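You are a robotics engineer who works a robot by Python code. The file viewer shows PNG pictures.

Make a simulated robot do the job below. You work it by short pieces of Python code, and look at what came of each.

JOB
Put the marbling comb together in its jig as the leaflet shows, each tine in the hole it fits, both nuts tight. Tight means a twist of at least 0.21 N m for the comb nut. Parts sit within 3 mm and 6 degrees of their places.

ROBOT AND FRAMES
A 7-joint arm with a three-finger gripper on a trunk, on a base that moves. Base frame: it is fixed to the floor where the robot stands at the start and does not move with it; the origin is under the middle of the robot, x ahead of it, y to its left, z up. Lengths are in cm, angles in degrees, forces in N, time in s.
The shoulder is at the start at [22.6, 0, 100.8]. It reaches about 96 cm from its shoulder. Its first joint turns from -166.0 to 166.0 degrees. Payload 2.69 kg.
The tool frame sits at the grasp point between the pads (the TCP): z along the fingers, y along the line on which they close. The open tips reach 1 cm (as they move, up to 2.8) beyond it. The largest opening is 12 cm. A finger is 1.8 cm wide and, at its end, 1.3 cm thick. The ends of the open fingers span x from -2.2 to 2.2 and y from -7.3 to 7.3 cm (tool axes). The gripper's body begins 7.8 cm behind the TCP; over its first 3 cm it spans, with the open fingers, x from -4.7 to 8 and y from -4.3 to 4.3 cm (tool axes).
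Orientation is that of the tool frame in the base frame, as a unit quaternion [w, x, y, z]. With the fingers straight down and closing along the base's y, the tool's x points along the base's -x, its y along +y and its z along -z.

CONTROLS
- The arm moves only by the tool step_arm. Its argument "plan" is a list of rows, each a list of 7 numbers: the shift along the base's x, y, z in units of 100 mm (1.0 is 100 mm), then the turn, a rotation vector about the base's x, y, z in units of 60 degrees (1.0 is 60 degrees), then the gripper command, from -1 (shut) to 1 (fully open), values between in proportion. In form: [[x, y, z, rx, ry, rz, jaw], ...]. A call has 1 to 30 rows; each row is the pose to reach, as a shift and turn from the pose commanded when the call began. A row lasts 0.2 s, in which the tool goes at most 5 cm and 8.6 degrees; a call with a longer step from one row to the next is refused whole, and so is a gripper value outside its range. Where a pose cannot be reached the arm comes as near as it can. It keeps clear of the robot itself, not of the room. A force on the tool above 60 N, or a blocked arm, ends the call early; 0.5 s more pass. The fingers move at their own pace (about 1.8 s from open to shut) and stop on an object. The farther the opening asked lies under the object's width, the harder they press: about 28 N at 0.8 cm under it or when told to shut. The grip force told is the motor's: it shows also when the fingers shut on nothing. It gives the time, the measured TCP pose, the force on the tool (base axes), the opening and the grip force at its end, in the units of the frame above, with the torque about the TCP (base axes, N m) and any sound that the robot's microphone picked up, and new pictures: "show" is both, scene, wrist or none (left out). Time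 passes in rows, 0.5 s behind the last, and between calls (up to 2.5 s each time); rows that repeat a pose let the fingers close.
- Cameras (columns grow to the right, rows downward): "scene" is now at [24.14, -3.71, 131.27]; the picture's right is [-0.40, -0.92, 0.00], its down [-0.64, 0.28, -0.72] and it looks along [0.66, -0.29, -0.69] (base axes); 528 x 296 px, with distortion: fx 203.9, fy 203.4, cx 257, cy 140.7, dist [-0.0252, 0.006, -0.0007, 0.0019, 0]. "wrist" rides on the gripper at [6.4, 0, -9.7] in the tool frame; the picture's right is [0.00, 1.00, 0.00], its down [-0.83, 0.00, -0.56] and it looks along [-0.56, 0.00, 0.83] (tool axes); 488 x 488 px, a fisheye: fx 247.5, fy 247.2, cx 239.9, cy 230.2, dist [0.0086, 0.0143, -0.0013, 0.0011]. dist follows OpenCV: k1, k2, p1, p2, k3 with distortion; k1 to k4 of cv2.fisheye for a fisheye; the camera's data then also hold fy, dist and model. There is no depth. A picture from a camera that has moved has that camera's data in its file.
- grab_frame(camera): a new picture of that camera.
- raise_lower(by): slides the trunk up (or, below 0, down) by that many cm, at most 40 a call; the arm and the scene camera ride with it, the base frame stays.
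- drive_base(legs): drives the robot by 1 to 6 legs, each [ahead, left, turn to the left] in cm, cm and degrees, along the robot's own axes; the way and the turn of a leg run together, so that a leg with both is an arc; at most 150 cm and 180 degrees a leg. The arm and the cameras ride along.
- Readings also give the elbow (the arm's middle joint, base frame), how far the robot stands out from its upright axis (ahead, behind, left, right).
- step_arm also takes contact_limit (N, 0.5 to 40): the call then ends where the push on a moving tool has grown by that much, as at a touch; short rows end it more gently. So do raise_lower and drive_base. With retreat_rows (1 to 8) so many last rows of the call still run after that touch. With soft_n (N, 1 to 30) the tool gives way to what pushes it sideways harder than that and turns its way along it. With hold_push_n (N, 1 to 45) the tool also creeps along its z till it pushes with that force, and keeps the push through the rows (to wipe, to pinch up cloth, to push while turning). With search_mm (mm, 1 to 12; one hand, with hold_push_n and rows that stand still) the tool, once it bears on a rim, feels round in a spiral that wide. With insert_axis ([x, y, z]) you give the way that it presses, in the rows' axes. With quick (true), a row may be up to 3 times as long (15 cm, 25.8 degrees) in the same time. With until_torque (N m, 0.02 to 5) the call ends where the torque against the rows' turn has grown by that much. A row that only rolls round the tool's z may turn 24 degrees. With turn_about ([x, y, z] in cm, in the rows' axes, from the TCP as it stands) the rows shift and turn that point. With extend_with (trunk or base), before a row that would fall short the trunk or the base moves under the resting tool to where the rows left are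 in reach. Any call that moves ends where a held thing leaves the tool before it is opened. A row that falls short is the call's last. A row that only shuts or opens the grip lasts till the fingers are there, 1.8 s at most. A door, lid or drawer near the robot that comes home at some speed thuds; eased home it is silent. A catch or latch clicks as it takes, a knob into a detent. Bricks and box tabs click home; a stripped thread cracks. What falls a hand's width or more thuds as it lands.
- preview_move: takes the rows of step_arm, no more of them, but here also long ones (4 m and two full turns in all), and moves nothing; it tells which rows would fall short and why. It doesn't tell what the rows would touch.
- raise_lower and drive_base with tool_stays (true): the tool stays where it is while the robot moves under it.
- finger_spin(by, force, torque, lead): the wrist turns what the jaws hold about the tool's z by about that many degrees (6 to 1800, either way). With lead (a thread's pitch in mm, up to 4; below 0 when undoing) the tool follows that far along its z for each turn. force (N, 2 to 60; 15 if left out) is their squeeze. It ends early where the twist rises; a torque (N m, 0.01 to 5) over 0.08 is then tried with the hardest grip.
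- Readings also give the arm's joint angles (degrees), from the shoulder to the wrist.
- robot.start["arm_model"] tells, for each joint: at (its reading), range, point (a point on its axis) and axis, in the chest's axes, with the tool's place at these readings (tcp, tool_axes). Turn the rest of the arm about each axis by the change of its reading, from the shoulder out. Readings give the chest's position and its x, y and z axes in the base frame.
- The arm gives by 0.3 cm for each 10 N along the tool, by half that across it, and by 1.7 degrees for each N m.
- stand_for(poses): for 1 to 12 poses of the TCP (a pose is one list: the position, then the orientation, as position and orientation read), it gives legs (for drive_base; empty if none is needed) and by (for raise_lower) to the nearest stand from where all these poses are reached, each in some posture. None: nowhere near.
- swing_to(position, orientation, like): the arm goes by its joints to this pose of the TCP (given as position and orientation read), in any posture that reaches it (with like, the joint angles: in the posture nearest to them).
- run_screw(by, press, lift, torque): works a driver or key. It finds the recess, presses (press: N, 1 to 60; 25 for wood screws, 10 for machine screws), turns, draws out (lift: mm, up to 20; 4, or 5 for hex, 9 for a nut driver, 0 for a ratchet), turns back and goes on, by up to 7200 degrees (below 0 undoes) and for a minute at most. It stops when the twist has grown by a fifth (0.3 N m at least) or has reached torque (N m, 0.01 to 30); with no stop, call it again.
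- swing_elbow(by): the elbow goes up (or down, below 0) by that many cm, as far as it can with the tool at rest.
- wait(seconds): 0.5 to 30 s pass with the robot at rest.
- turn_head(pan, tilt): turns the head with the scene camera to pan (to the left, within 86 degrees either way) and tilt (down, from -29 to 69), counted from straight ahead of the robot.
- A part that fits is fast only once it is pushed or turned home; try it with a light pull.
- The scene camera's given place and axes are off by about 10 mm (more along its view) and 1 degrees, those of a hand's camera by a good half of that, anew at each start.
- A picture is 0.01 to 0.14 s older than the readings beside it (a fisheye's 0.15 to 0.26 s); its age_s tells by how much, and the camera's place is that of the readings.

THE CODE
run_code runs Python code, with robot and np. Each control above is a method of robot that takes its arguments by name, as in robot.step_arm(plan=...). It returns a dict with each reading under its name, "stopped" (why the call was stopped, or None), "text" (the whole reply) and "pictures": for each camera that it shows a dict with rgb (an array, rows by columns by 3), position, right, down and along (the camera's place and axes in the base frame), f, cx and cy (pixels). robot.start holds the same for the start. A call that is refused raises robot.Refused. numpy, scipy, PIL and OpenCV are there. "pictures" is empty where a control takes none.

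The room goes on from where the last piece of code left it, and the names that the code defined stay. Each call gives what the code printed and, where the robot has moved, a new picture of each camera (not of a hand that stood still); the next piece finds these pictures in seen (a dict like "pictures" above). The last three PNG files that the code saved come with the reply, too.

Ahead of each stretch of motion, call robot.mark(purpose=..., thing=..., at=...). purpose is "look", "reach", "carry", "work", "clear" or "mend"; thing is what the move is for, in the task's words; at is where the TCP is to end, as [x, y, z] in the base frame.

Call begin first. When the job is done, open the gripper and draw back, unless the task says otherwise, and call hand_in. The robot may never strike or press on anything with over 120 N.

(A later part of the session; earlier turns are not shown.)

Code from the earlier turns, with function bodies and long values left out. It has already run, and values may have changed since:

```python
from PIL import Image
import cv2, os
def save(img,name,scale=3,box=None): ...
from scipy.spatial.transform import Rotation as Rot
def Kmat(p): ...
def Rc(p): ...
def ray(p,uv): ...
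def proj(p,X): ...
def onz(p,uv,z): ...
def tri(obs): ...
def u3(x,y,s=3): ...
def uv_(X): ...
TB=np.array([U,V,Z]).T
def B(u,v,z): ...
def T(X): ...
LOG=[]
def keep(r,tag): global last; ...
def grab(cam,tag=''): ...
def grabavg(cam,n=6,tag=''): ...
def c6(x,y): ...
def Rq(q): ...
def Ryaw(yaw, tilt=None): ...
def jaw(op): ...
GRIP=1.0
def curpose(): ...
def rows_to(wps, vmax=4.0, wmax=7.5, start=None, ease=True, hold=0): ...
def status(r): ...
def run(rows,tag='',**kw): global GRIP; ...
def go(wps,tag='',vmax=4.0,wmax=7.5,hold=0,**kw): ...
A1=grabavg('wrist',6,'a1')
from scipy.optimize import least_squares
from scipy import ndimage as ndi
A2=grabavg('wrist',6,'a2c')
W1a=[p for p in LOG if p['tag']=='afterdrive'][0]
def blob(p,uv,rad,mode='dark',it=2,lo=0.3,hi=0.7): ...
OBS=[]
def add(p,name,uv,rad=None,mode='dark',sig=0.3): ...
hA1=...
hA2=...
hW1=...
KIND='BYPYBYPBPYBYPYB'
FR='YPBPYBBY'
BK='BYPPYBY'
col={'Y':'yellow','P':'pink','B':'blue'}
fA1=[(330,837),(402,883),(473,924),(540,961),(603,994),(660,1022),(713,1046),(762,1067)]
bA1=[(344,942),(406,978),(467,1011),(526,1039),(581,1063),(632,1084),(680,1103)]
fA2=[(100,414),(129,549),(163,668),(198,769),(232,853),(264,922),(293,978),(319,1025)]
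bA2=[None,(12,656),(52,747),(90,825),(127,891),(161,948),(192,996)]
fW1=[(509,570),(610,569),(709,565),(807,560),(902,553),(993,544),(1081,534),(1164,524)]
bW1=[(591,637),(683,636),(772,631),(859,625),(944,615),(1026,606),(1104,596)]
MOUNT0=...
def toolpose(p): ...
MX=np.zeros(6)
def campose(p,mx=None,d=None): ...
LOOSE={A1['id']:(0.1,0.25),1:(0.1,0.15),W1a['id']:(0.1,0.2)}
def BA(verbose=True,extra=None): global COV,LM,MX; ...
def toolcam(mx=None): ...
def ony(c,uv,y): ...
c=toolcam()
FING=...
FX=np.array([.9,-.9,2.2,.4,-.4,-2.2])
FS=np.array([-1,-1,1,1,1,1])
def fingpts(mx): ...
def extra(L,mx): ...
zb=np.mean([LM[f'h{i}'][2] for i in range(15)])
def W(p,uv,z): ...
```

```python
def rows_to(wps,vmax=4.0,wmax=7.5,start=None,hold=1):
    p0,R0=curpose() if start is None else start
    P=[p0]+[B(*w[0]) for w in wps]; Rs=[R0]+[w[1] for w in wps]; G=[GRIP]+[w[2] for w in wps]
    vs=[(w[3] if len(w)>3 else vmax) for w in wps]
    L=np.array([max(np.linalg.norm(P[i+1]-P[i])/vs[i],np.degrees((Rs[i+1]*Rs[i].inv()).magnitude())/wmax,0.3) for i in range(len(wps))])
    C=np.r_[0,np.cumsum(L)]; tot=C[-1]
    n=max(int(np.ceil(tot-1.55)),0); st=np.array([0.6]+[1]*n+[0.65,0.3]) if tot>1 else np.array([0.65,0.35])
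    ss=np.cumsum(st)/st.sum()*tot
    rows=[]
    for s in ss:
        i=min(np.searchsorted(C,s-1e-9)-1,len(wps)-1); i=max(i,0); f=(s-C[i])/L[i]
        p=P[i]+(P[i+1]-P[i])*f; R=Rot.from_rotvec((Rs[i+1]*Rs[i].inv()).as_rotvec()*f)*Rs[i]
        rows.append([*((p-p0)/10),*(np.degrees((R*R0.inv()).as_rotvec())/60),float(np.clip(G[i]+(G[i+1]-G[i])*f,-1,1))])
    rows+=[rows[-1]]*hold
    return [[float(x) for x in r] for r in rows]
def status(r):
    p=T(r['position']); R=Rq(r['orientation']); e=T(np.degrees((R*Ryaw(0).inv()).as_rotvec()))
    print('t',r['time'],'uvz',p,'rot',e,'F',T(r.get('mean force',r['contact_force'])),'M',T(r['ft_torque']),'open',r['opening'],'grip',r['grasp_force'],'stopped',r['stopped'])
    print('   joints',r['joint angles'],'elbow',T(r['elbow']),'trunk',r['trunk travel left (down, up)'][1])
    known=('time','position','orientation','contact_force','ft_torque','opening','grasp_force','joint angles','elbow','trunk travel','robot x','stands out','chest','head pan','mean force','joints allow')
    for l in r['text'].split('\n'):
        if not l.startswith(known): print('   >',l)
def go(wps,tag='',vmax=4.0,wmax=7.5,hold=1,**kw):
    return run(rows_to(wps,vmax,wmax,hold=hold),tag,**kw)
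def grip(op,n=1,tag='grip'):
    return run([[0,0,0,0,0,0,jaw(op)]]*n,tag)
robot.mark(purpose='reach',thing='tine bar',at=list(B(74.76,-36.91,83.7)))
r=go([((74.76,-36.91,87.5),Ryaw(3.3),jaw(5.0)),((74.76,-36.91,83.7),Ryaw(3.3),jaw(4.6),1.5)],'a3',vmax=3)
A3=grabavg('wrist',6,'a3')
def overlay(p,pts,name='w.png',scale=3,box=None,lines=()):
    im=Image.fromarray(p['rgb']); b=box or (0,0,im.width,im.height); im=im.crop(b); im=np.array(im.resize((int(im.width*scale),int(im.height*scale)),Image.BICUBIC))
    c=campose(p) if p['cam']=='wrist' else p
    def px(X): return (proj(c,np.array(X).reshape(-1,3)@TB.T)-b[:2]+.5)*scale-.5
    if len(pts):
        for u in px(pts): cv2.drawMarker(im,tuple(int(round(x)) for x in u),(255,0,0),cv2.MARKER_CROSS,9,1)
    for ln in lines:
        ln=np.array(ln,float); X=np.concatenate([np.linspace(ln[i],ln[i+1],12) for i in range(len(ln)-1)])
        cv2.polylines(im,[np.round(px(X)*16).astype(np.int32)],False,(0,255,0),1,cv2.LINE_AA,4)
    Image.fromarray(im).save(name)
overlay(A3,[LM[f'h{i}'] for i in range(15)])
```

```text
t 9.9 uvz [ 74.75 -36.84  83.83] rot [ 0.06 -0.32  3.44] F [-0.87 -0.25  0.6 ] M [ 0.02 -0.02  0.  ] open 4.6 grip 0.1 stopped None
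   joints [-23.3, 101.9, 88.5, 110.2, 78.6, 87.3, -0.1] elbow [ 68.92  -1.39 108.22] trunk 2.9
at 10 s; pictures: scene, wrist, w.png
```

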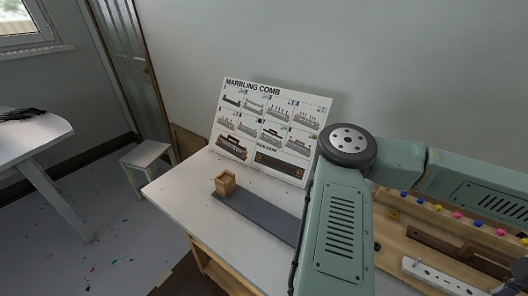

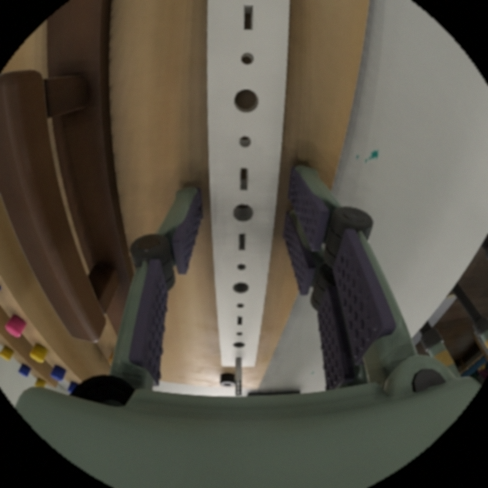

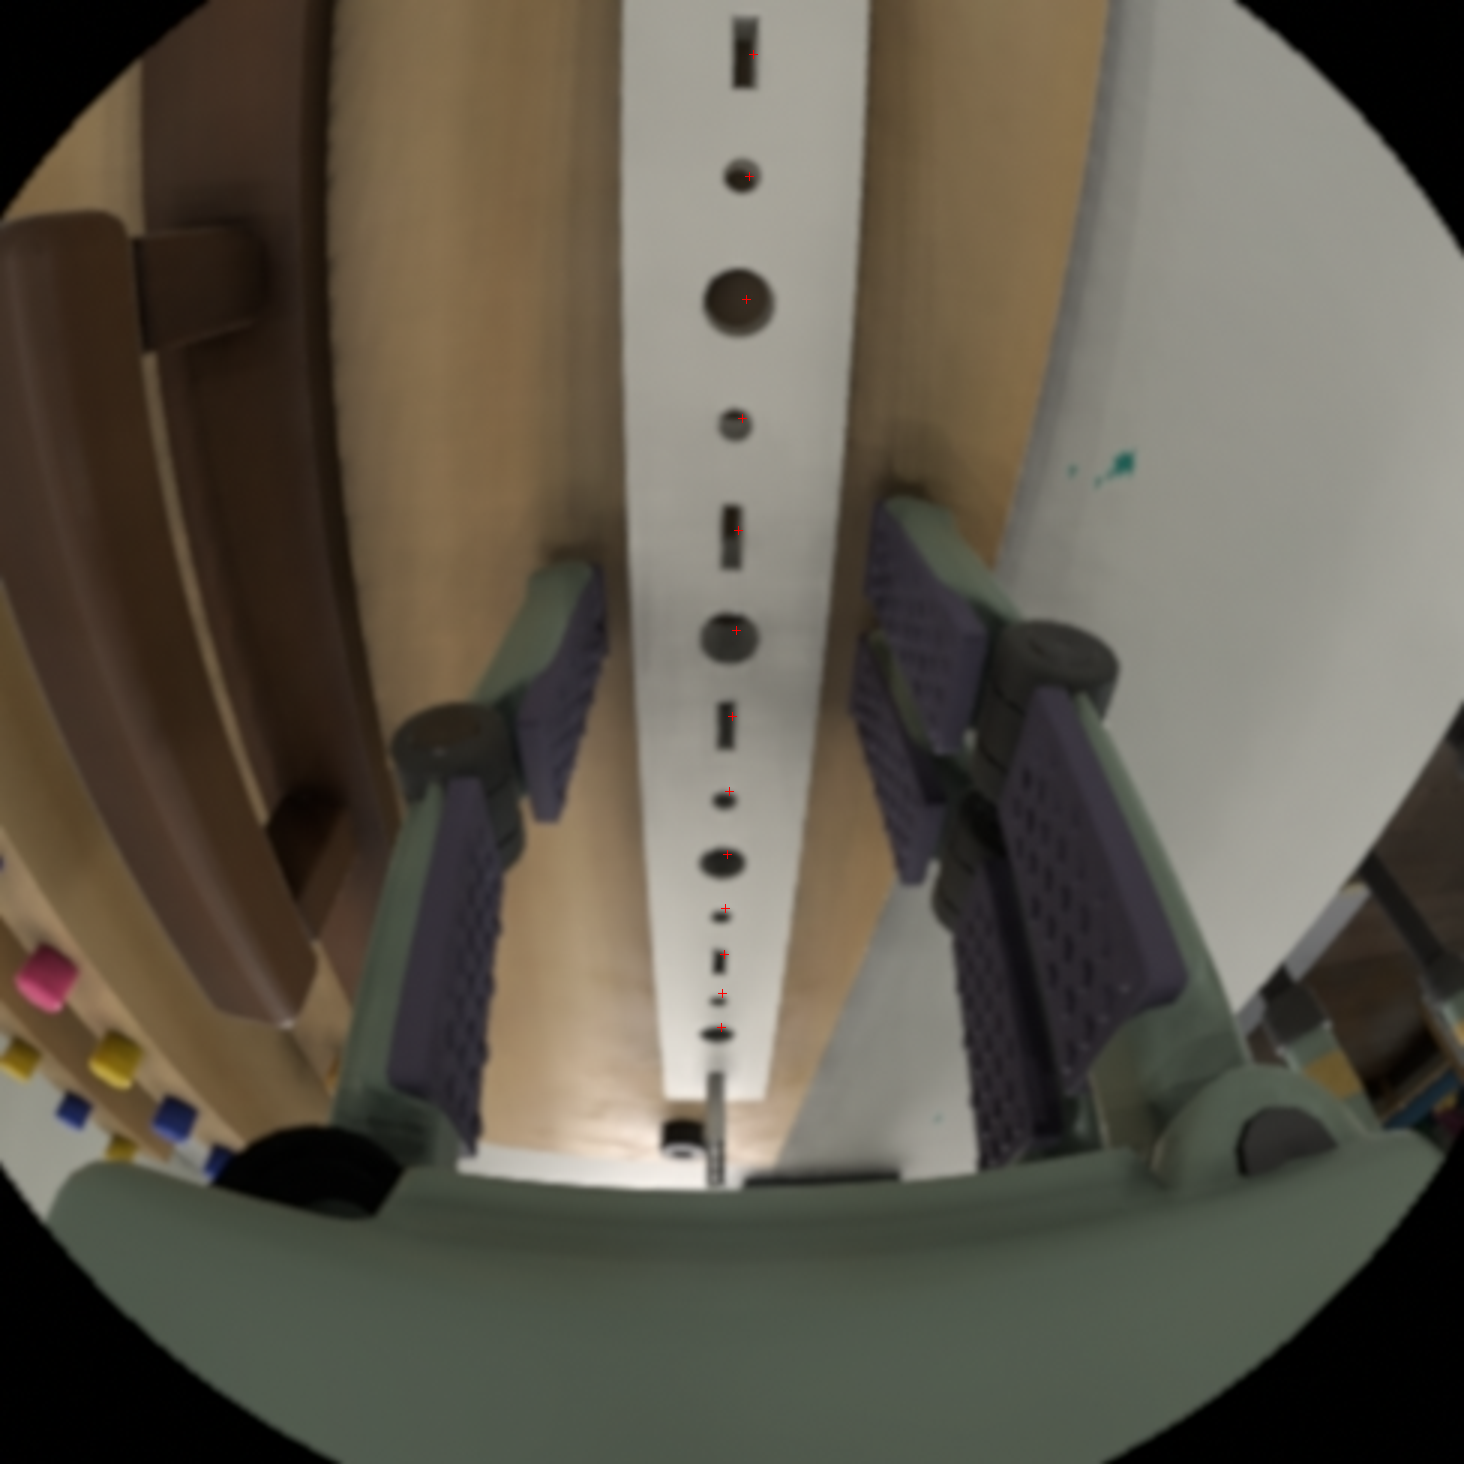

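```python
def pj(p,X): return proj(campose(p),np.array(X).reshape(-1,3)@TB.T)
for i in range(2,15):
    u=pj(A3,LM[f'h{i}'])[0]+[-2,2]
    rad={'B':17 if i<8 else 11,'Y':10 if i<7 else 7,'P':17 if i<7 else 10}[KIND[i]]
    b=blob(A3,u,rad,lo=0.2,hi=0.5); OBS.append((A3['id'],f'h{i}',b,0.35))
add(A3,'s_teal',u3(1123,463),6,'teal',.5); add(A3,'s_teal3',u3(938,1118),4,'teal',.5)
for n,px,rad in (('f3',(46,978),15),('f4',(116,1060),13),('f5',(174,1118),11),('b5',(73,1111),9)): add(A3,n,u3(*px),rad,col[(FR if n[0]=='f' else BK)[int(n[1])]],.7)
BA(extra=extra)
for P in fingpts(MX): print(P.T)
for k in ('h0','h7','h14','f1','f6','b2','b5','s_teal','s_teal2','s_teal3','s_red','blackL'): print(k,LM[k])
```

```text
mount [-0.271, -0.412, 0.492, -0.183, 0.027, -0.817] +- [0.05 0.04 0.1  0.14 0.12 0.18]
1 start rms 0.56 d [-0.04  0.04  0.02  0.03  0.02  0.02] []
3 afterdrive rms 0.46 d [ 0.01  0.08  0.01  0.22 -0.21  0.05] []
6 a1 rms 0.25 d [ 0.02  0.04 -0.02  0.18  0.18  0.17] []
9 a2c rms 0.33 d [ 0.04 -0.01  0.08  0.02 -0.04  0.02] []
10 a3 rms 0.28 d [-0.04 -0.   -0.08 -0.05 -0.01 -0.03] []
[[ 0.88 -1.04  2.19  0.4  -0.37 -2.18]
 [-6.01 -6.01  6.01  6.01  6.01  6.01]
 [ 0.87  0.9   0.88  0.9   0.85  0.87]]
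[[ 0.97 -0.81  2.22  0.46 -0.28 -2.04]
 [-2.79 -2.79  2.79  2.79  2.79  2.79]
 [ 2.31  2.37  2.46  2.41  2.33  2.39]]
h0 [ 75.58 -49.42  82.22]
h7 [ 74.83 -36.89  82.22]
h14 [ 74.09 -24.3   82.21]
f1 [ 90.88 -36.82  86.61]
f6 [ 91.3  -16.86  86.57]
b2 [ 98.61 -28.92  86.45]
b5 [ 98.82 -16.93  86.53]
s_teal [ 67.38 -40.23  79.95]
s_teal2 [ 57.8  -46.87  79.89]
s_teal3 [ 63.49 -12.49  79.89]
s_red [ 68.01 -31.17  80.04]
blackL [ 74.7  -14.18  81.29]
at 10 s; pictures: none, as the robot has not moved
```

```python
CMD=[B(74.84,-36.91,83.74),Rot.from_rotvec(np.radians(B(0.03,-0.36,3.58)))*Ryaw(0)]
def curpose(): return CMD[0].copy(),CMD[1]
def run(rows,tag='',**kw):
    global GRIP
    r=keep(robot.step_arm(plan=rows,**kw),tag); GRIP=rows[-1][6]
    if r['stopped'] or 'hold_push_n' in kw or 'soft_n' in kw: resync()
    else:
        CMD[0]=CMD[0]+np.array(rows[-1][:3])*10; CMD[1]=Rot.from_rotvec(np.radians(np.array(rows[-1][3:6])*60))*CMD[1]
    status(r); print('   meas-cmd',T(np.array(r['position'])-CMD[0]),T(np.degrees((Rq(r['orientation'])*CMD[1].inv()).as_rotvec())))
    return r
def resync(): CMD[0]=np.array(last['position']); CMD[1]=Rq(last['orientation'])
for px,z in [((725,1030),80.6),((858,1030),80.6),((744,1143),87),((845,1143),87)]: print(W(A2,u3(*px),z))
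for px,z in [((1132,961),80.6),((735,857),80.6),((686,925),80.6)]: print(W(LOG[1],u3(*px),z))
robot.mark(purpose='reach',thing='tine bar',at=list(B(74.8,-36.9,83.7)))
r=go([((74.82,-36.9,83.74),Ryaw(3.4),jaw(3.6))],'g0',hold=0)
r=grip(2.2)
G1=grabavg('wrist',4,'barheld')
```

```text
[[71.49 -6.45 80.6 ]]
[[63.8  -6.51 80.6 ]]
[[70.44 -4.96 87.  ]]
[[64.9  -4.71 87.  ]]
[[63.78 31.16 80.6 ]]
[[63.34 -5.95 80.6 ]]
[[70.9  -6.22 80.6 ]]
t 10.5 uvz [ 74.76 -36.81  83.83] rot [-0.25  0.03  3.44] F [-0.5 -0.1  0.5] M [-0.01  0.01  0.01] open 3.6 grip 0.1 stopped None
   joints [-23.5, 101.7, 88.4, 110.0, 78.3, 87.3, 0.2] elbow [ 69.04  -1.29 108.02] trunk 2.9
   meas-cmd [-0.06  0.09  0.09] [-0.26  0.02  0.04]
t 11.2 uvz [ 74.77 -36.81  83.84] rot [-0.25  0.03  3.44] F [ 0.05 -0.14 -0.03] M [-0.03  0.01 -0.04] open 3.21 grip 27.7 stopped None
   joints [-23.5, 101.7, 88.4, 110.0, 78.3, 87.2, 0.2] elbow [ 69.04  -1.29 108.02] trunk 2.9
   meas-cmd [-0.05  0.09  0.1 ] [-0.26  0.02  0.04]
at 11 s; pictures: scene, wrist
```

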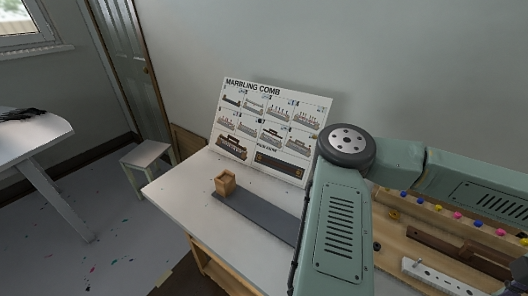

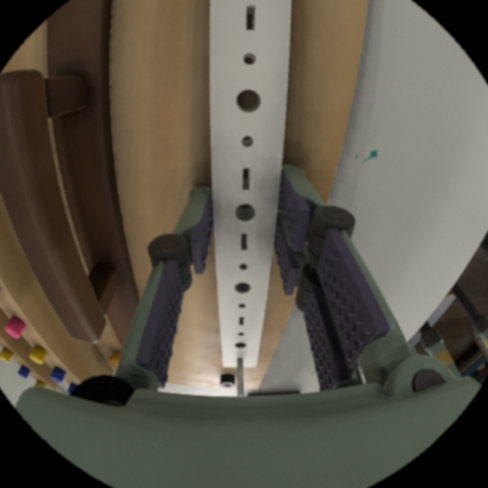

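```python
wps=[((74.8,-36.9,92),Ryaw(3.4),GRIP,3),((74,-30,95),Ryaw(3),GRIP),((72.5,3,95),Ryaw(0),GRIP)]
print(robot.preview_move(plan=rows_to(wps+[((67.5,12.4,93),Ryaw(0),GRIP)]))['text'])
robot.mark(purpose='carry',thing='tine bar',at=list(B(67.5,12.4,89)))
r=go(wps,'c1')
C1=grabavg('wrist',6,'c1'); save(C1['rgb'],'w.png',3)
```

```text
every row is in reach
t 14.8 uvz [72.36  3.08 95.14] rot [-0.22  0.29 -0.19] F [-0.08  0.72 -1.5 ] M [ 0.01 -0.02 -0.02] open 3.21 grip 27.7 stopped None
   joints [-83.1, 104.3, 70.2, 116.6, 67.8, 100.8, 52.1] elbow [ 42.62  22.21 110.86] trunk 2.9
   meas-cmd [-0.14  0.08  0.14] [-0.22  0.29 -0.19]
at 15 s; pictures: scene, wrist, w.png
```

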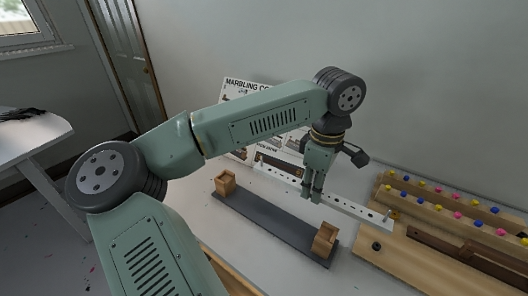

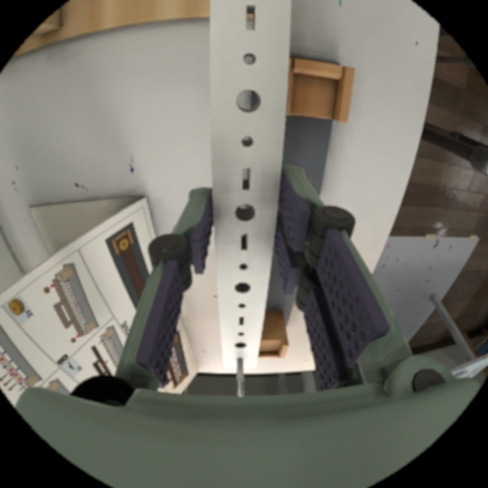

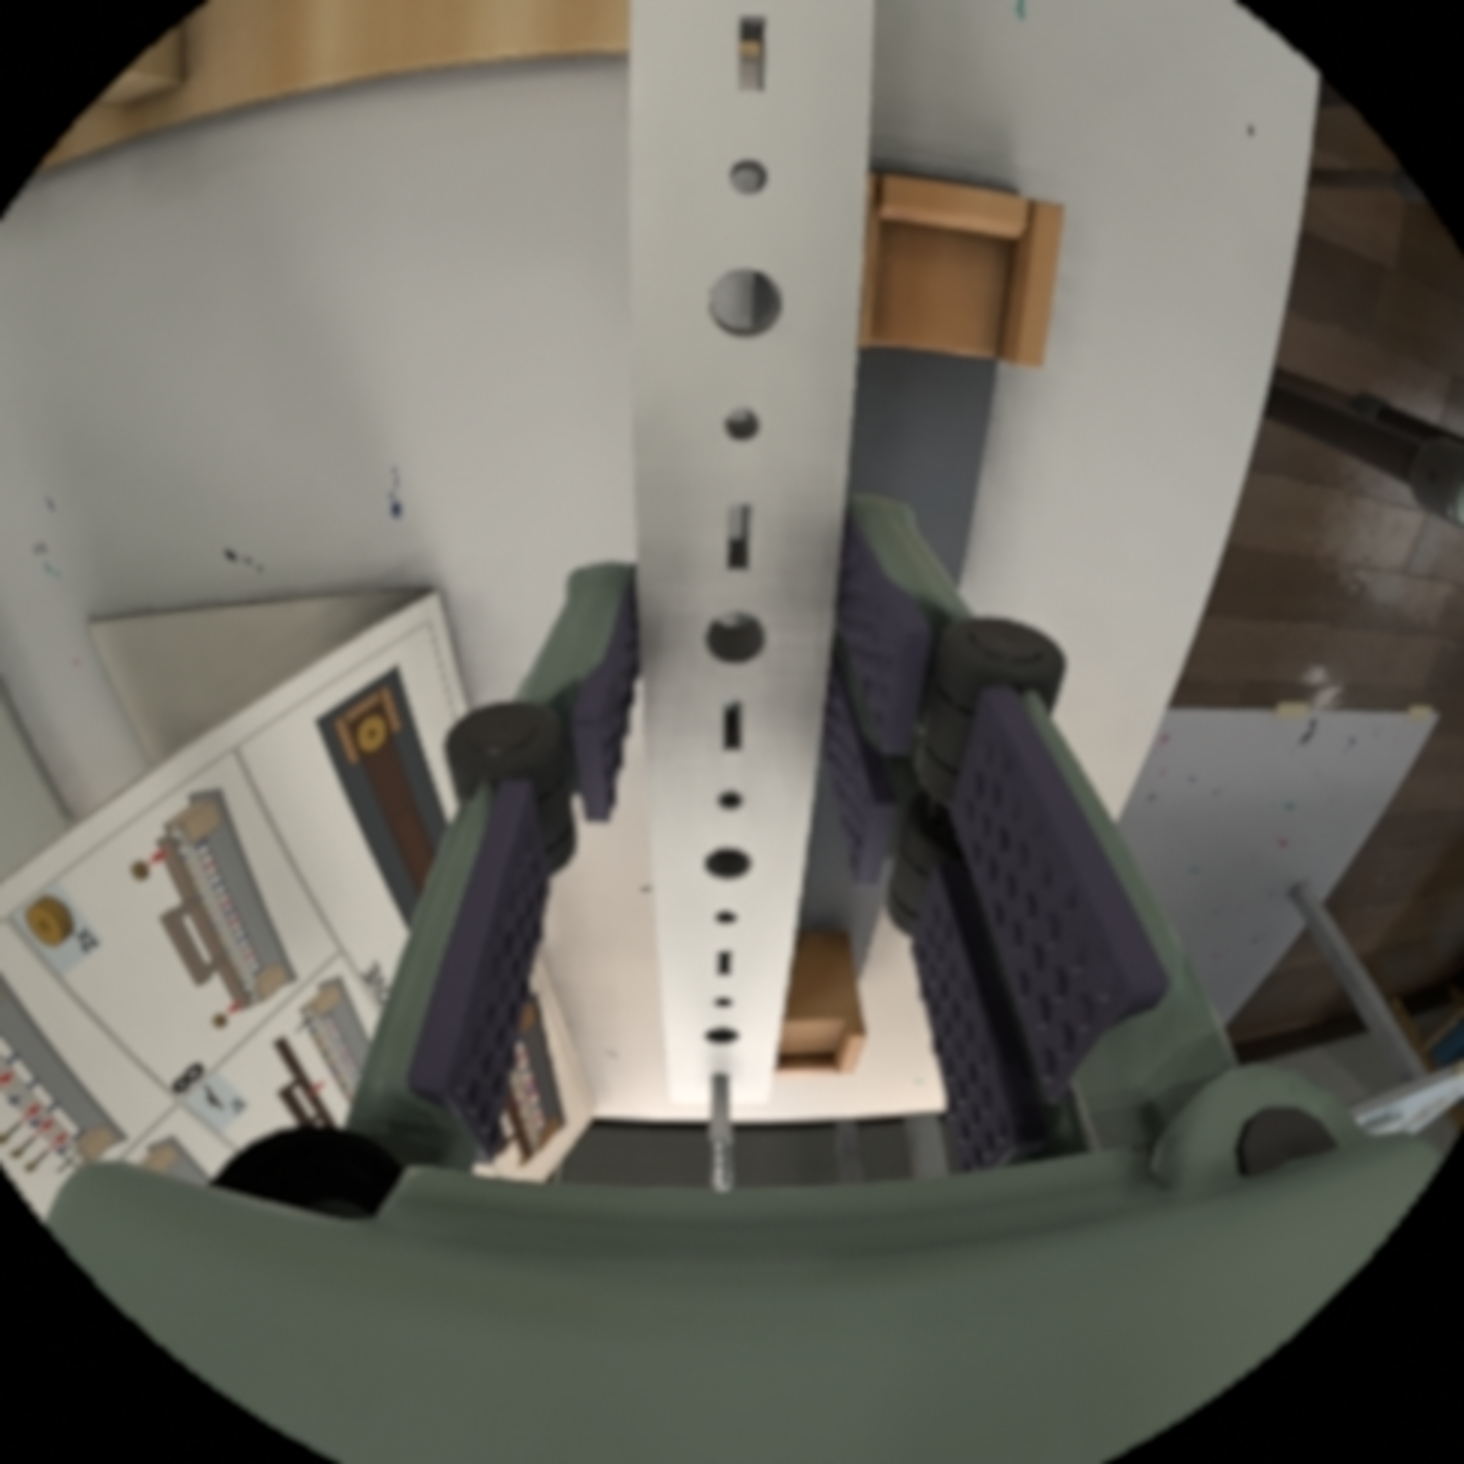

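```python
def zoom(p,box,scale,name,gain=1.0,gamma=1.0,grid=10):
    a=p.get('avg',p['rgb']).astype(np.float32)[box[1]:box[3],box[0]:box[2]]
    a=cv2.resize(a,None,fx=scale,fy=scale,interpolation=cv2.INTER_CUBIC); a=(np.clip(a*gain/255,0,1)**gamma*255).astype(np.uint8).copy()
    for x in range(box[0],box[2]):
        if x%grid==0: X=int((x-box[0]+.5)*scale); cv2.line(a,(X,0),(X,8),(255,0,0),1); cv2.putText(a,str(x),(X+2,20),0,0.45,(255,0,0),1)
    for y in range(box[1],box[3]):
        if y%grid==0: Y=int((y-box[1]+.5)*scale); cv2.line(a,(0,Y),(8,Y),(255,0,0),1); cv2.putText(a,str(y),(10,Y+4),0,0.45,(255,0,0),1)
    if name: Image.fromarray(a).save(name)
    return a
def side(ims,name):
    h=max(i.shape[0] for i in ims); Image.fromarray(np.concatenate([np.pad(i,((0,h-i.shape[0]),(0,6),(0,0))) for i in ims],1)).save(name)
zoom(C1,(275,45,365,135),12,'w.png',1.3)
side([zoom(C1,(250,300,305,370),12,None,1.3),zoom(A2,(235,335,295,400),12,None,1.3)],'w2.png')
side([zoom(LOG[1],(222,280,277,345),12,None,1.3),zoom(LOG[1],(340,310,390,365),12,None,1.3)],'w3.png')
```

```text
at 15 s; pictures: w.png, w2.png, w3.png
```

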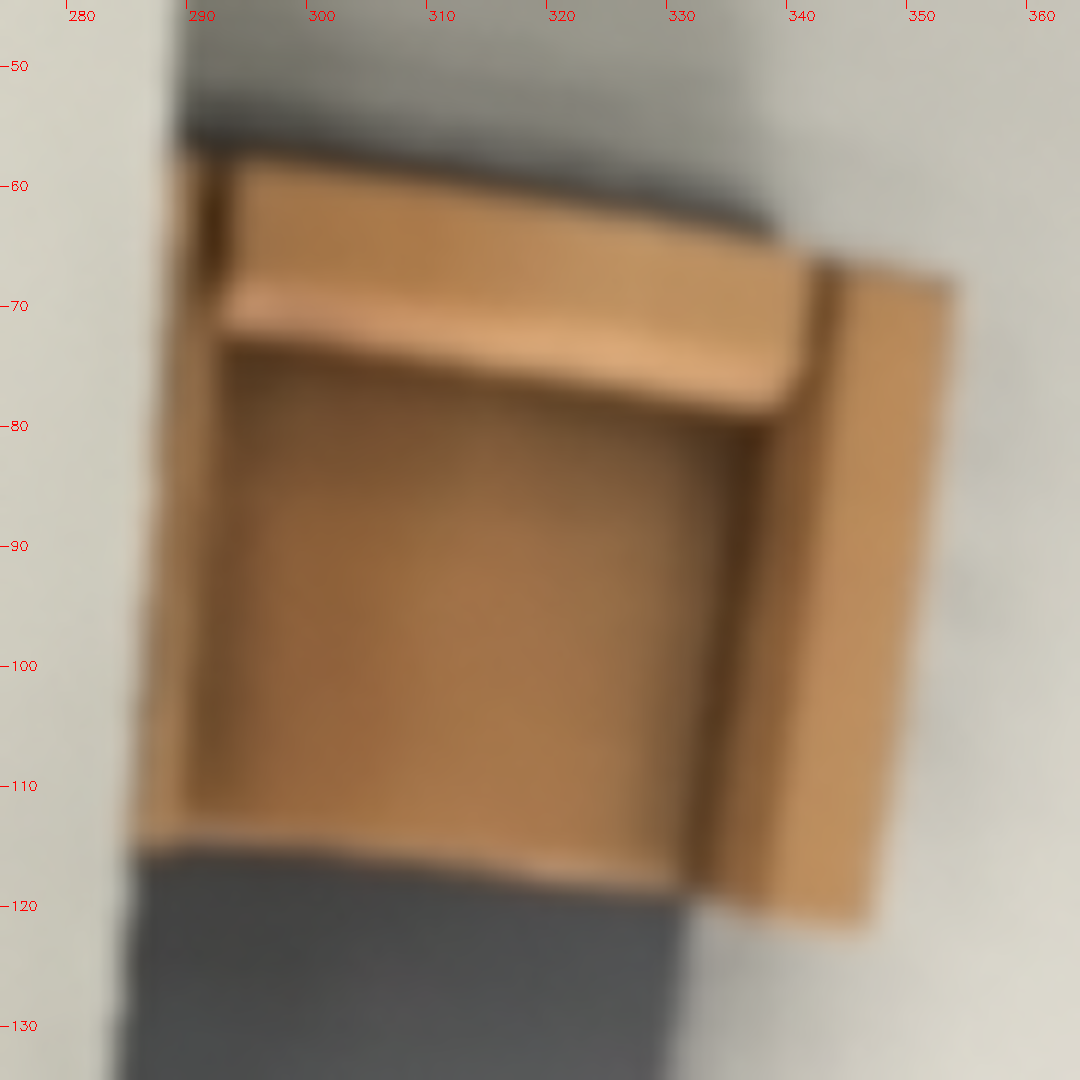

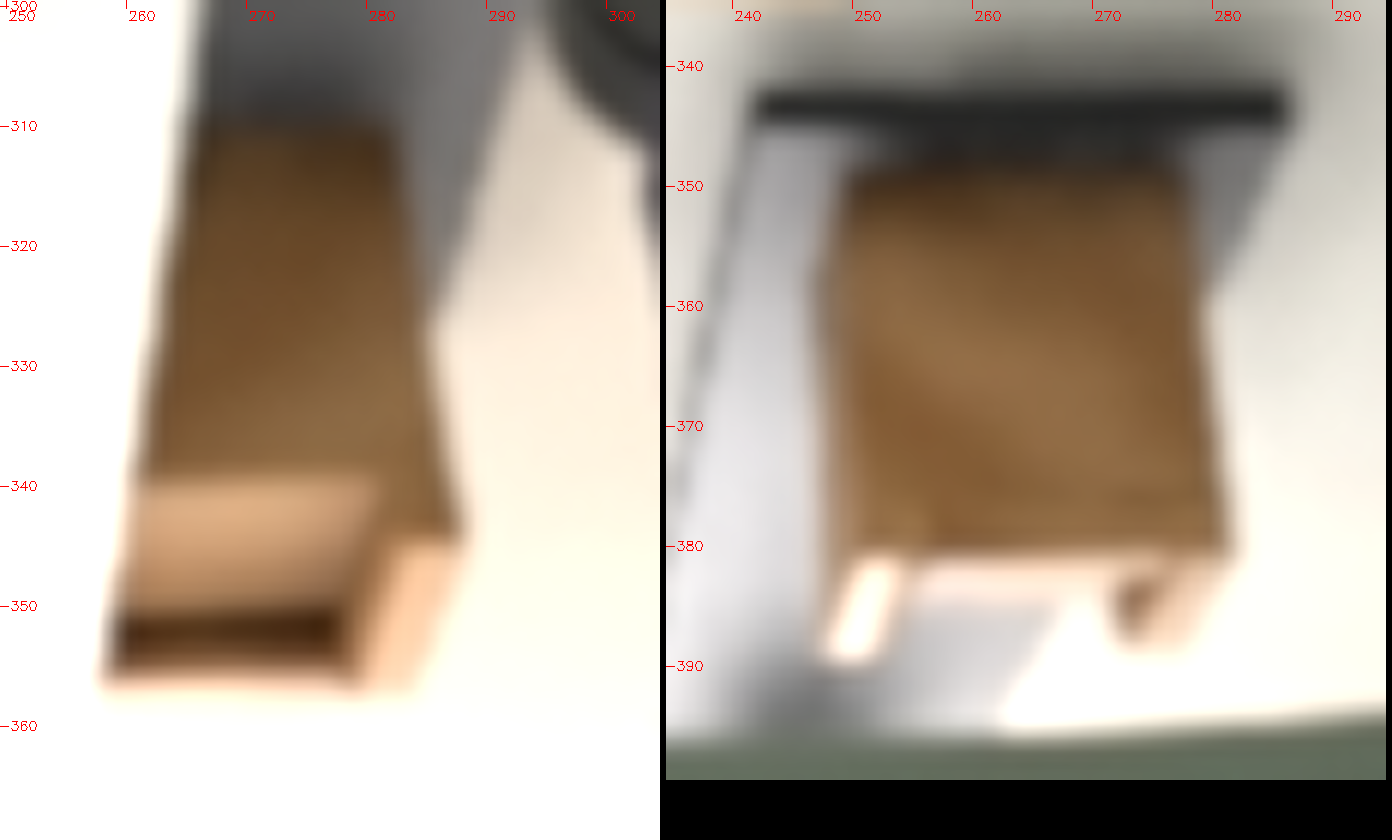

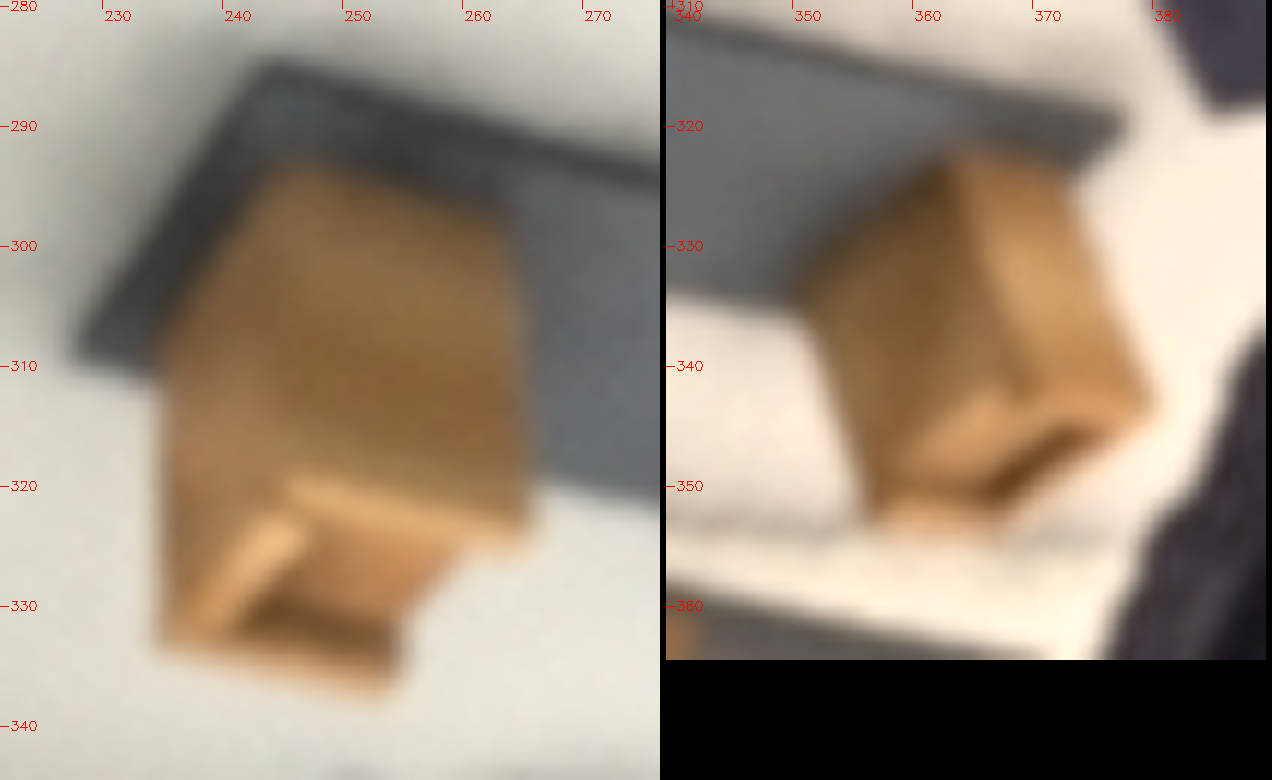

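```python
add(C1,'s_teal3',u3(1021,8),2.5,'teal',1.0)
JO=[(C1,-1,'o',-1,(354.3,67.6),.4),(C1,-1,'i',-1,(346.8,122.2),.4),(C1,1,'i',-1,(288.3,344.2),.5),(C1,1,'o',-1,(284.0,357.5),.7),
(A2,-1,'o',-1,(281.8,381.0),.5),(A2,-1,'i',-1,(277.8,388.7),.7),(A2,-1,'o',1,(249.3,380.8),.7),(A2,-1,'i',1,(247.3,390.0),.7),
(LOG[1],-1,'o',-1,(245,319),1),(LOG[1],-1,'i',-1,(266,323.5),1),(LOG[1],-1,'o',1,(234.3,333.5),1),(LOG[1],-1,'i',1,(254.3,338),1),(LOG[1],1,'o',-1,(380.3,343.5),1),(LOG[1],1,'i',1,(356,353),1),(LOG[1],1,'o',1,(366.5,354),1)]
def jp(x,a,b,z): # a along jig, b across (away)
    t=np.radians(x[2]); return np.array([x[0]-a*np.sin(t)+b*np.cos(t),x[1]+a*np.cos(t)+b*np.sin(t),z])
def fj(x):
    return np.concatenate([(pj(p,jp(x,s*(x[3] if io=='o' else x[4]),f*x[5],x[6]))[0]-uv)/sg for p,s,io,f,uv,sg in JO])
s=least_squares(fj,[67.5,12.4,0,18,14,2.7,87]); JX=s.x; print(JX,np.sqrt(np.diag(np.linalg.inv(s.jac.T@s.jac)))); print(s.fun.reshape(-1,2).T)
for px in [(293.7,57.8),(342.3,66),(344.8,66.3),(338.3,121),(293,68),(341,75)]: print('top',W(C1,px,JX[6]))
for px in [(292.7,72.3),(339.3,79),(289.5,113)]: print('chamfer',W(C1,px,JX[6]-.3))
for z in (85.5,86,86.3,86.6): print(z,W(C1,(331,118.5),z),W(C1,(289.5,114.8),z),W(C1,(270,339.5),z))
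# bar in hand
def barfit(p,x0):
    ob=[]
    def hp(x,i):
        R=Rot.from_rotvec(np.radians([0,x[3],x[4]])); return x[:3]+R.apply([-(i-7)*1.8,0,0])
    c=toolcam()
    for i in range(2,15):
        u=proj(c,hp(x0,i))[0]; rad={'B':17 if i<8 else 11,'Y':10 if i<7 else 7,'P':17 if i<7 else 10}[KIND[i]]
        ob.append((i,blob(p,u,rad,lo=0.15,hi=0.35)))
    s=least_squares(lambda x:np.concatenate([proj(c,hp(x,i))[0]-u for i,u in ob]),x0,loss='soft_l1',f_scale=.3); return s.x,s.fun.reshape(-1,2)
x,e=barfit(G1,np.array([0,0,1.6,0,0])); print(x,e.T)
x,e=barfit(C1,x); print(x,e.T)
```

```text
[67.79 13.01 -1.06 18.12 14.07  2.61 87.12] [0.04 0.06 0.11 0.07 0.06 0.04 0.05]
[[-0.33 -0.08  0.92 -0.26  0.83 -1.32  1.24 -0.28  1.5   1.04  0.05 -0.54  0.83  0.07  0.02]
 [-0.01 -0.2  -0.09 -0.21 -0.91  0.23  0.21 -1.16  0.15  0.66  0.25  0.17  1.41  1.67  1.72]]
top [[69.17 -5.09 87.12]]
top [[65.74 -5.01 87.12]]
top [[65.56 -5.02 87.12]]
top [[65.6  -1.01 87.12]]
top [[69.18 -4.38 87.12]]
top [[65.78 -4.35 87.12]]
chamfer [[69.13 -4.1  86.82]]
chamfer [[65.76 -4.06 86.82]]
chamfer [[69.16 -1.2  86.82]]
85.5 [[65.56 -0.95 85.5 ]] [[68.88 -0.92 85.5 ]] [[67.78 28.33 85.5 ]]
86 [[65.75 -1.   86.  ]] [[68.98 -0.97 86.  ]] [[67.91 27.5  86.  ]]
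86.3 [[65.86 -1.03 86.3 ]] [[69.05 -1.01 86.3 ]] [[67.99 27.   86.3 ]]
86.6 [[65.98 -1.07 86.6 ]] [[69.11 -1.04 86.6 ]] [[68.07 26.5  86.6 ]]
[ 0.03 -0.    1.57 -0.3  -0.13] [[-0.03 -0.02 -0.05 -0.1   0.18  0.02  0.18 -0.   -0.02  0.05  0.03 -0.08 -0.15]
 [ 0.    0.05  0.   -0.1  -0.12  0.07  0.24 -0.06  0.01 -0.04  0.04 -0.09  0.02]]
[ 0.03 -0.    1.51  0.06 -0.08] [[ 0.04  0.17 -0.61  0.06 -0.21  0.08  0.1  -0.01  0.06  0.07  0.02 -0.09 -0.03]
 [ 0.23  0.06 -0.42 -0.07 -1.03  0.13  0.23  0.29  0.24  0.03 -0.01 -0.22 -0.24]]
at 15 s; pictures: none, as the robot has not moved
```

```python
robot.mark(purpose='carry',thing='tine bar',at=list(B(67.77,13.0,89.3)))
r=go([((67.8,13.0,93),Ryaw(-1.0),GRIP),((67.8,13.0,91.0),Ryaw(-1.0),GRIP,1.5)],'c2',vmax=3)
C2=grabavg('wrist',6,'c2')
def jiglines(x):
    L=[]
    for s in(-1,1):
        L.append([jp(x,s*x[4],-x[5],x[6]),jp(x,s*x[3],-x[5],x[6]),jp(x,s*x[3],x[5],x[6]),jp(x,s*x[4],x[5],x[6])])
        L.append([jp(x,s*x[4],-x[5],x[6]),jp(x,s*x[4],-x[5],80.5),jp(x,s*x[4],x[5],80.5),jp(x,s*x[4],x[5],x[6])])
    return L
overlay(C2,[],'w.png',10,(190,270,300,400),jiglines(JX))
SC2=grabavg('scene',4,'c2'); zoom(SC2,(195,140,355,280),8,'s.png',1.3)
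```

```text
t 16.7 uvz [67.68 12.92 91.03] rot [-0.13  0.22 -1.27] F [ 0.46  0.19 -0.8 ] M [-0.01  0.04 -0.02] open 3.21 grip 27.8 stopped None
   joints [-98.2, 100.9, 74.6, 117.9, 72.8, 98.4, 68.8] elbow [ 33.81  23.24 108.57] trunk 2.9
   meas-cmd [-0.12 -0.08  0.03] [-0.12  0.22 -0.27]
at 17 s; pictures: scene, wrist, w.png, s.png
```

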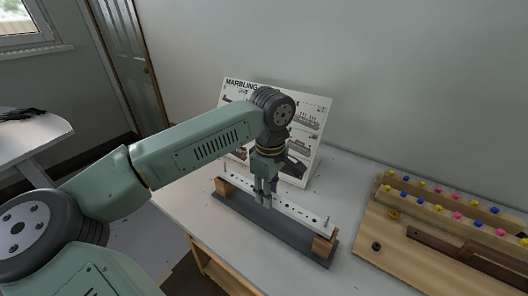

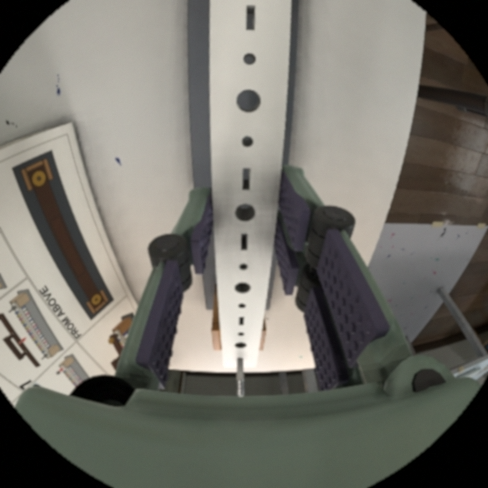

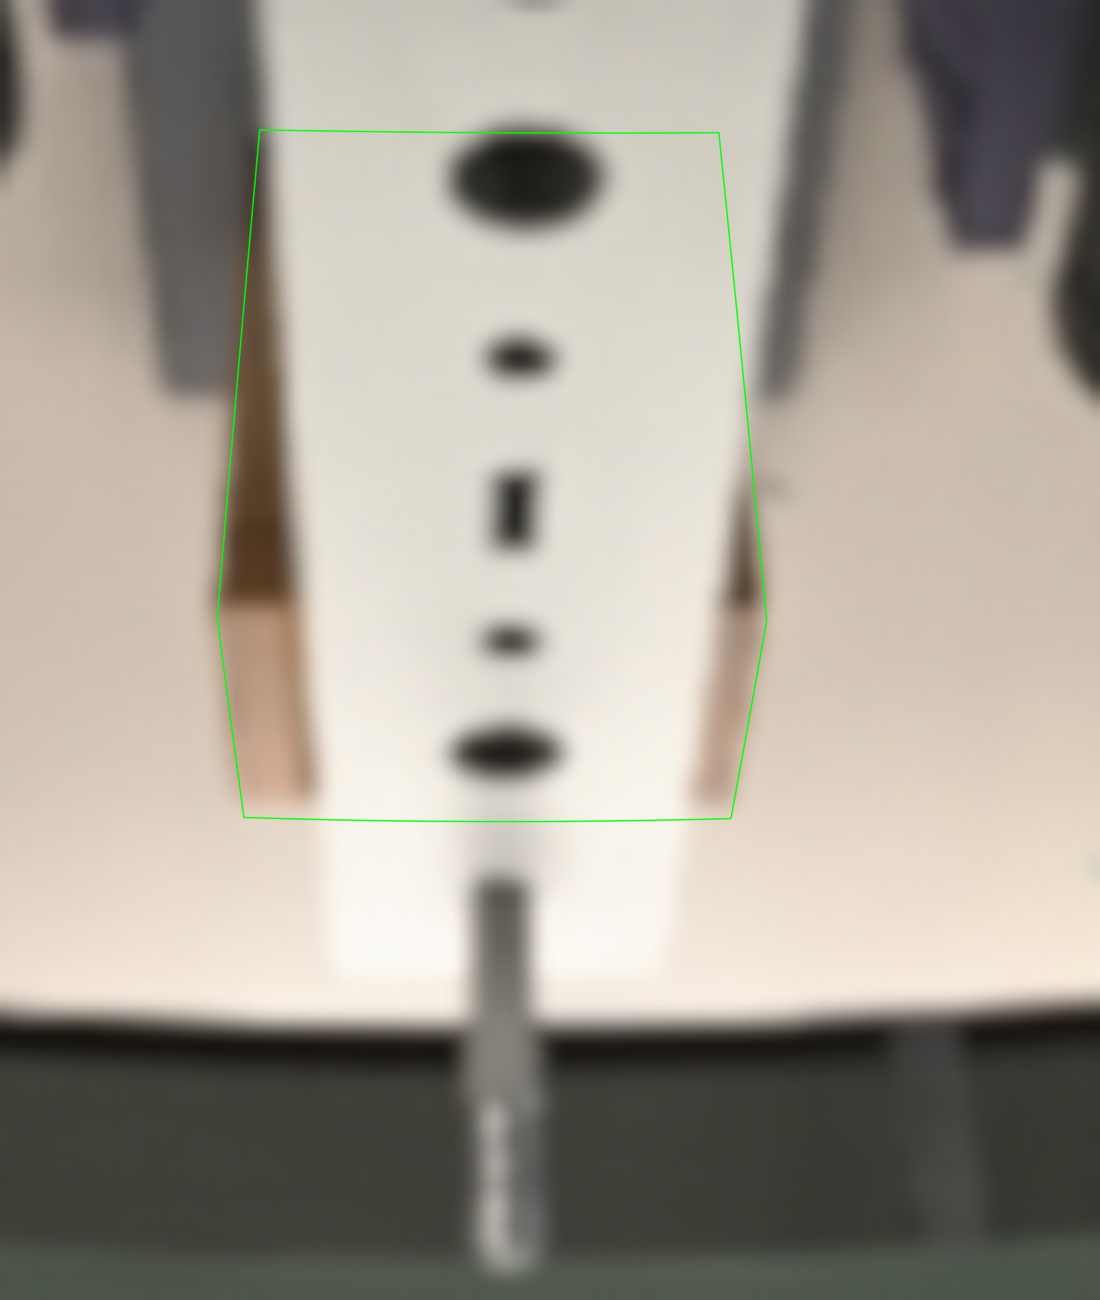

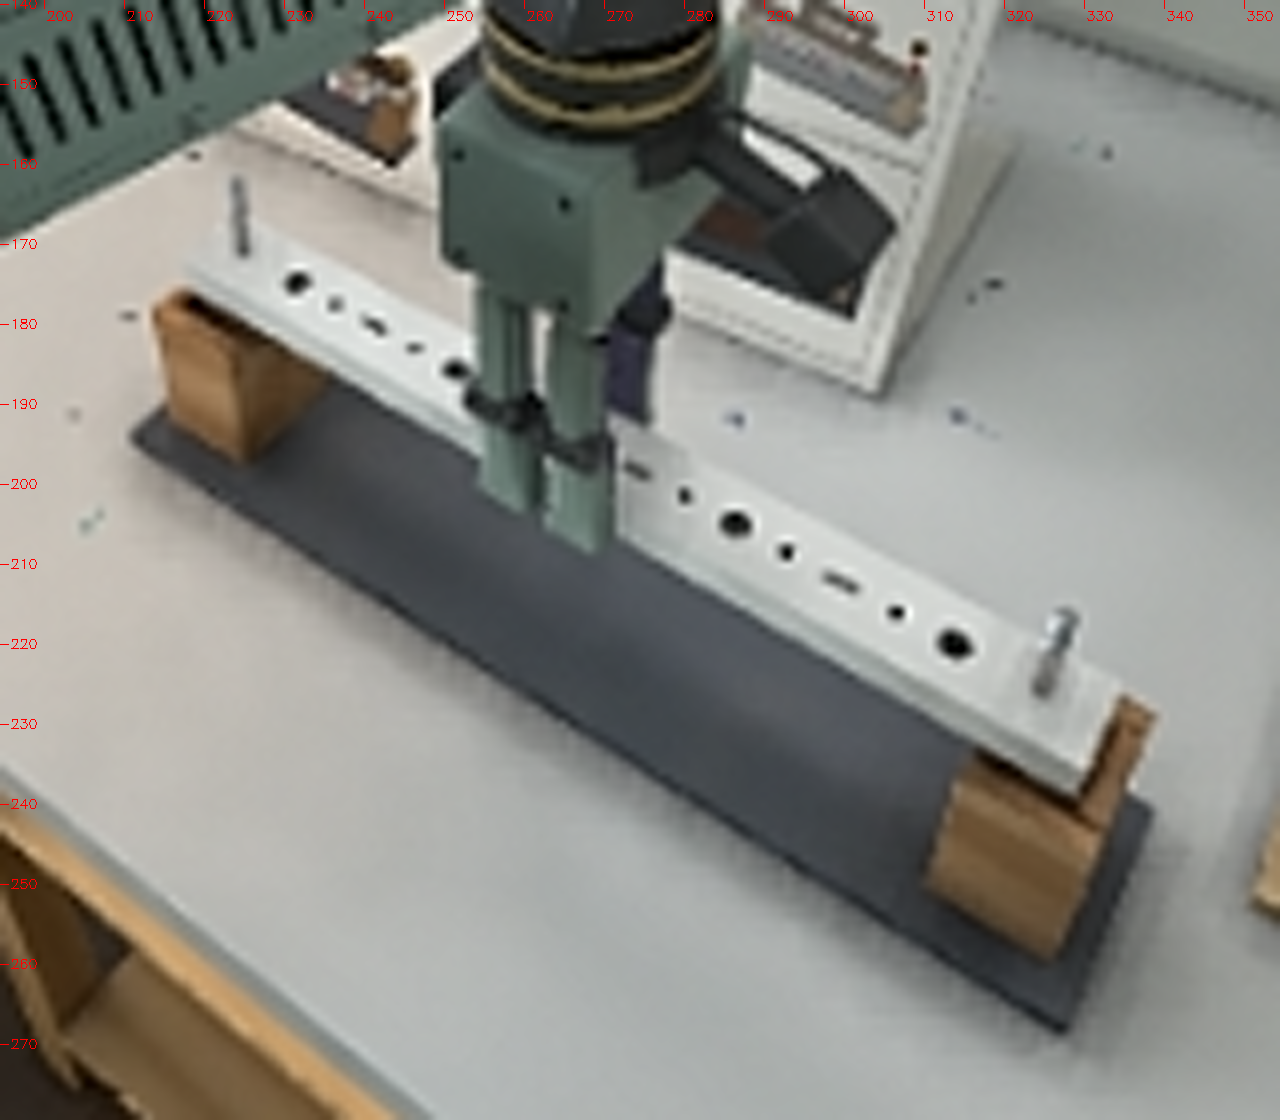

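```python
JO+=[(C2,1,'i',1,(211.2,329.8),.4),(C2,1,'i',-1,(265.7,330.0),.4),(C2,1,'o',1,(214.0,349.7),.4),(C2,1,'o',-1,(262.5,349.9),.4)]
pics=[C1,A2,LOG[1],C2]
def fj2(x):
    D={p['id']:x[7+6*k:13+6*k] for k,p in enumerate(pics)}
    r=[(proj(campose(p,None,p.get('d',np.zeros(6))+D[p['id']]),jp(x,s*(x[3] if io=='o' else x[4]),f*x[5],x[6])@TB.T)[0]-uv)/sg for p,s,io,f,uv,sg in JO]
    for d in D.values(): r+=[d[:3]/0.07,d[3:]/0.12]
    r.append([(x[3]-18.1)/0.08])
    return np.concatenate(r)
s=least_squares(fj2,np.r_[JX,np.zeros(24)]); JX=s.x[:7]; print(JX,np.sqrt(np.diag(np.linalg.inv(s.jac.T@s.jac)))[:7]); print(s.fun[:2*len(JO)].reshape(-1,2).T); print(s.x[7:].reshape(-1,6))
```

```text
[67.8  12.94 -1.02 18.08 14.04  2.6  87.09] [0.05 0.08 0.12 0.06 0.05 0.02 0.07]
[[-0.27 -0.07  0.78 -0.37  0.44 -1.54  1.2  -0.29  1.12  0.62 -0.19 -0.8   0.39 -0.25 -0.29  0.08  0.49 -0.21 -0.31]
 [ 0.1  -0.22 -0.17 -0.24 -0.58  0.47  0.44 -0.92 -0.35  0.13 -0.32 -0.43  0.73  0.95  1.    0.01 -0.1   0.42  0.2 ]]
[[ 0.   -0.03 -0.05 -0.03 -0.01  0.07]
 [-0.01 -0.01 -0.03 -0.06  0.02 -0.  ]
 [ 0.01  0.01  0.02  0.08 -0.08 -0.04]
 [-0.01  0.03  0.05  0.05 -0.02  0.  ]]
at 17 s; pictures: none, as the robot has not moved
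```

```python
robot.mark(purpose='carry',thing='tine bar',at=list(B(67.8,12.95,89.2)))
r=go([((67.9,13.0,90.5),Rot.from_rotvec(np.radians(B(0.1,-0.15,0)))*Ryaw(-0.85),GRIP,0.5),((67.9,13.0,88.6),Rot.from_rotvec(np.radians(B(0.1,-0.15,0)))*Ryaw(-0.85),GRIP,0.25)],'c3',contact_limit=5)
C3=grabavg('wrist',4,'c3')
overlay(C3,[],'w.png',8,(190,290,300,400),jiglines(JX))
SC3=grabavg('scene',4,'c3'); zoom(SC3,(195,140,355,280),8,'s.png',1.3)
```

```text
t 19.2 uvz [67.89 12.87 89.23] rot [-0.22 -0.13 -0.76] F [0.27 0.65 0.7 ] M [-0.12  0.05 -0.01] open 3.21 grip 27.1 stopped stopped in row 10: the force on the tool changed by as much as was asked; the commanded pose now lies on the row's line, as far along as the tool got
   joints [-98.3, 99.7, 76.5, 119.0, 74.9, 96.8, 67.9] elbow [ 33.77  23.57 107.74] trunk 2.9
   > stopped in row 10: the force on the tool changed by as much as was asked; the commanded pose now lies on the row's line, as far along as the tool got
   meas-cmd [0. 0. 0.] [0. 0. 0.]
at 19 s; pictures: scene, wrist, w.png, s.png
```

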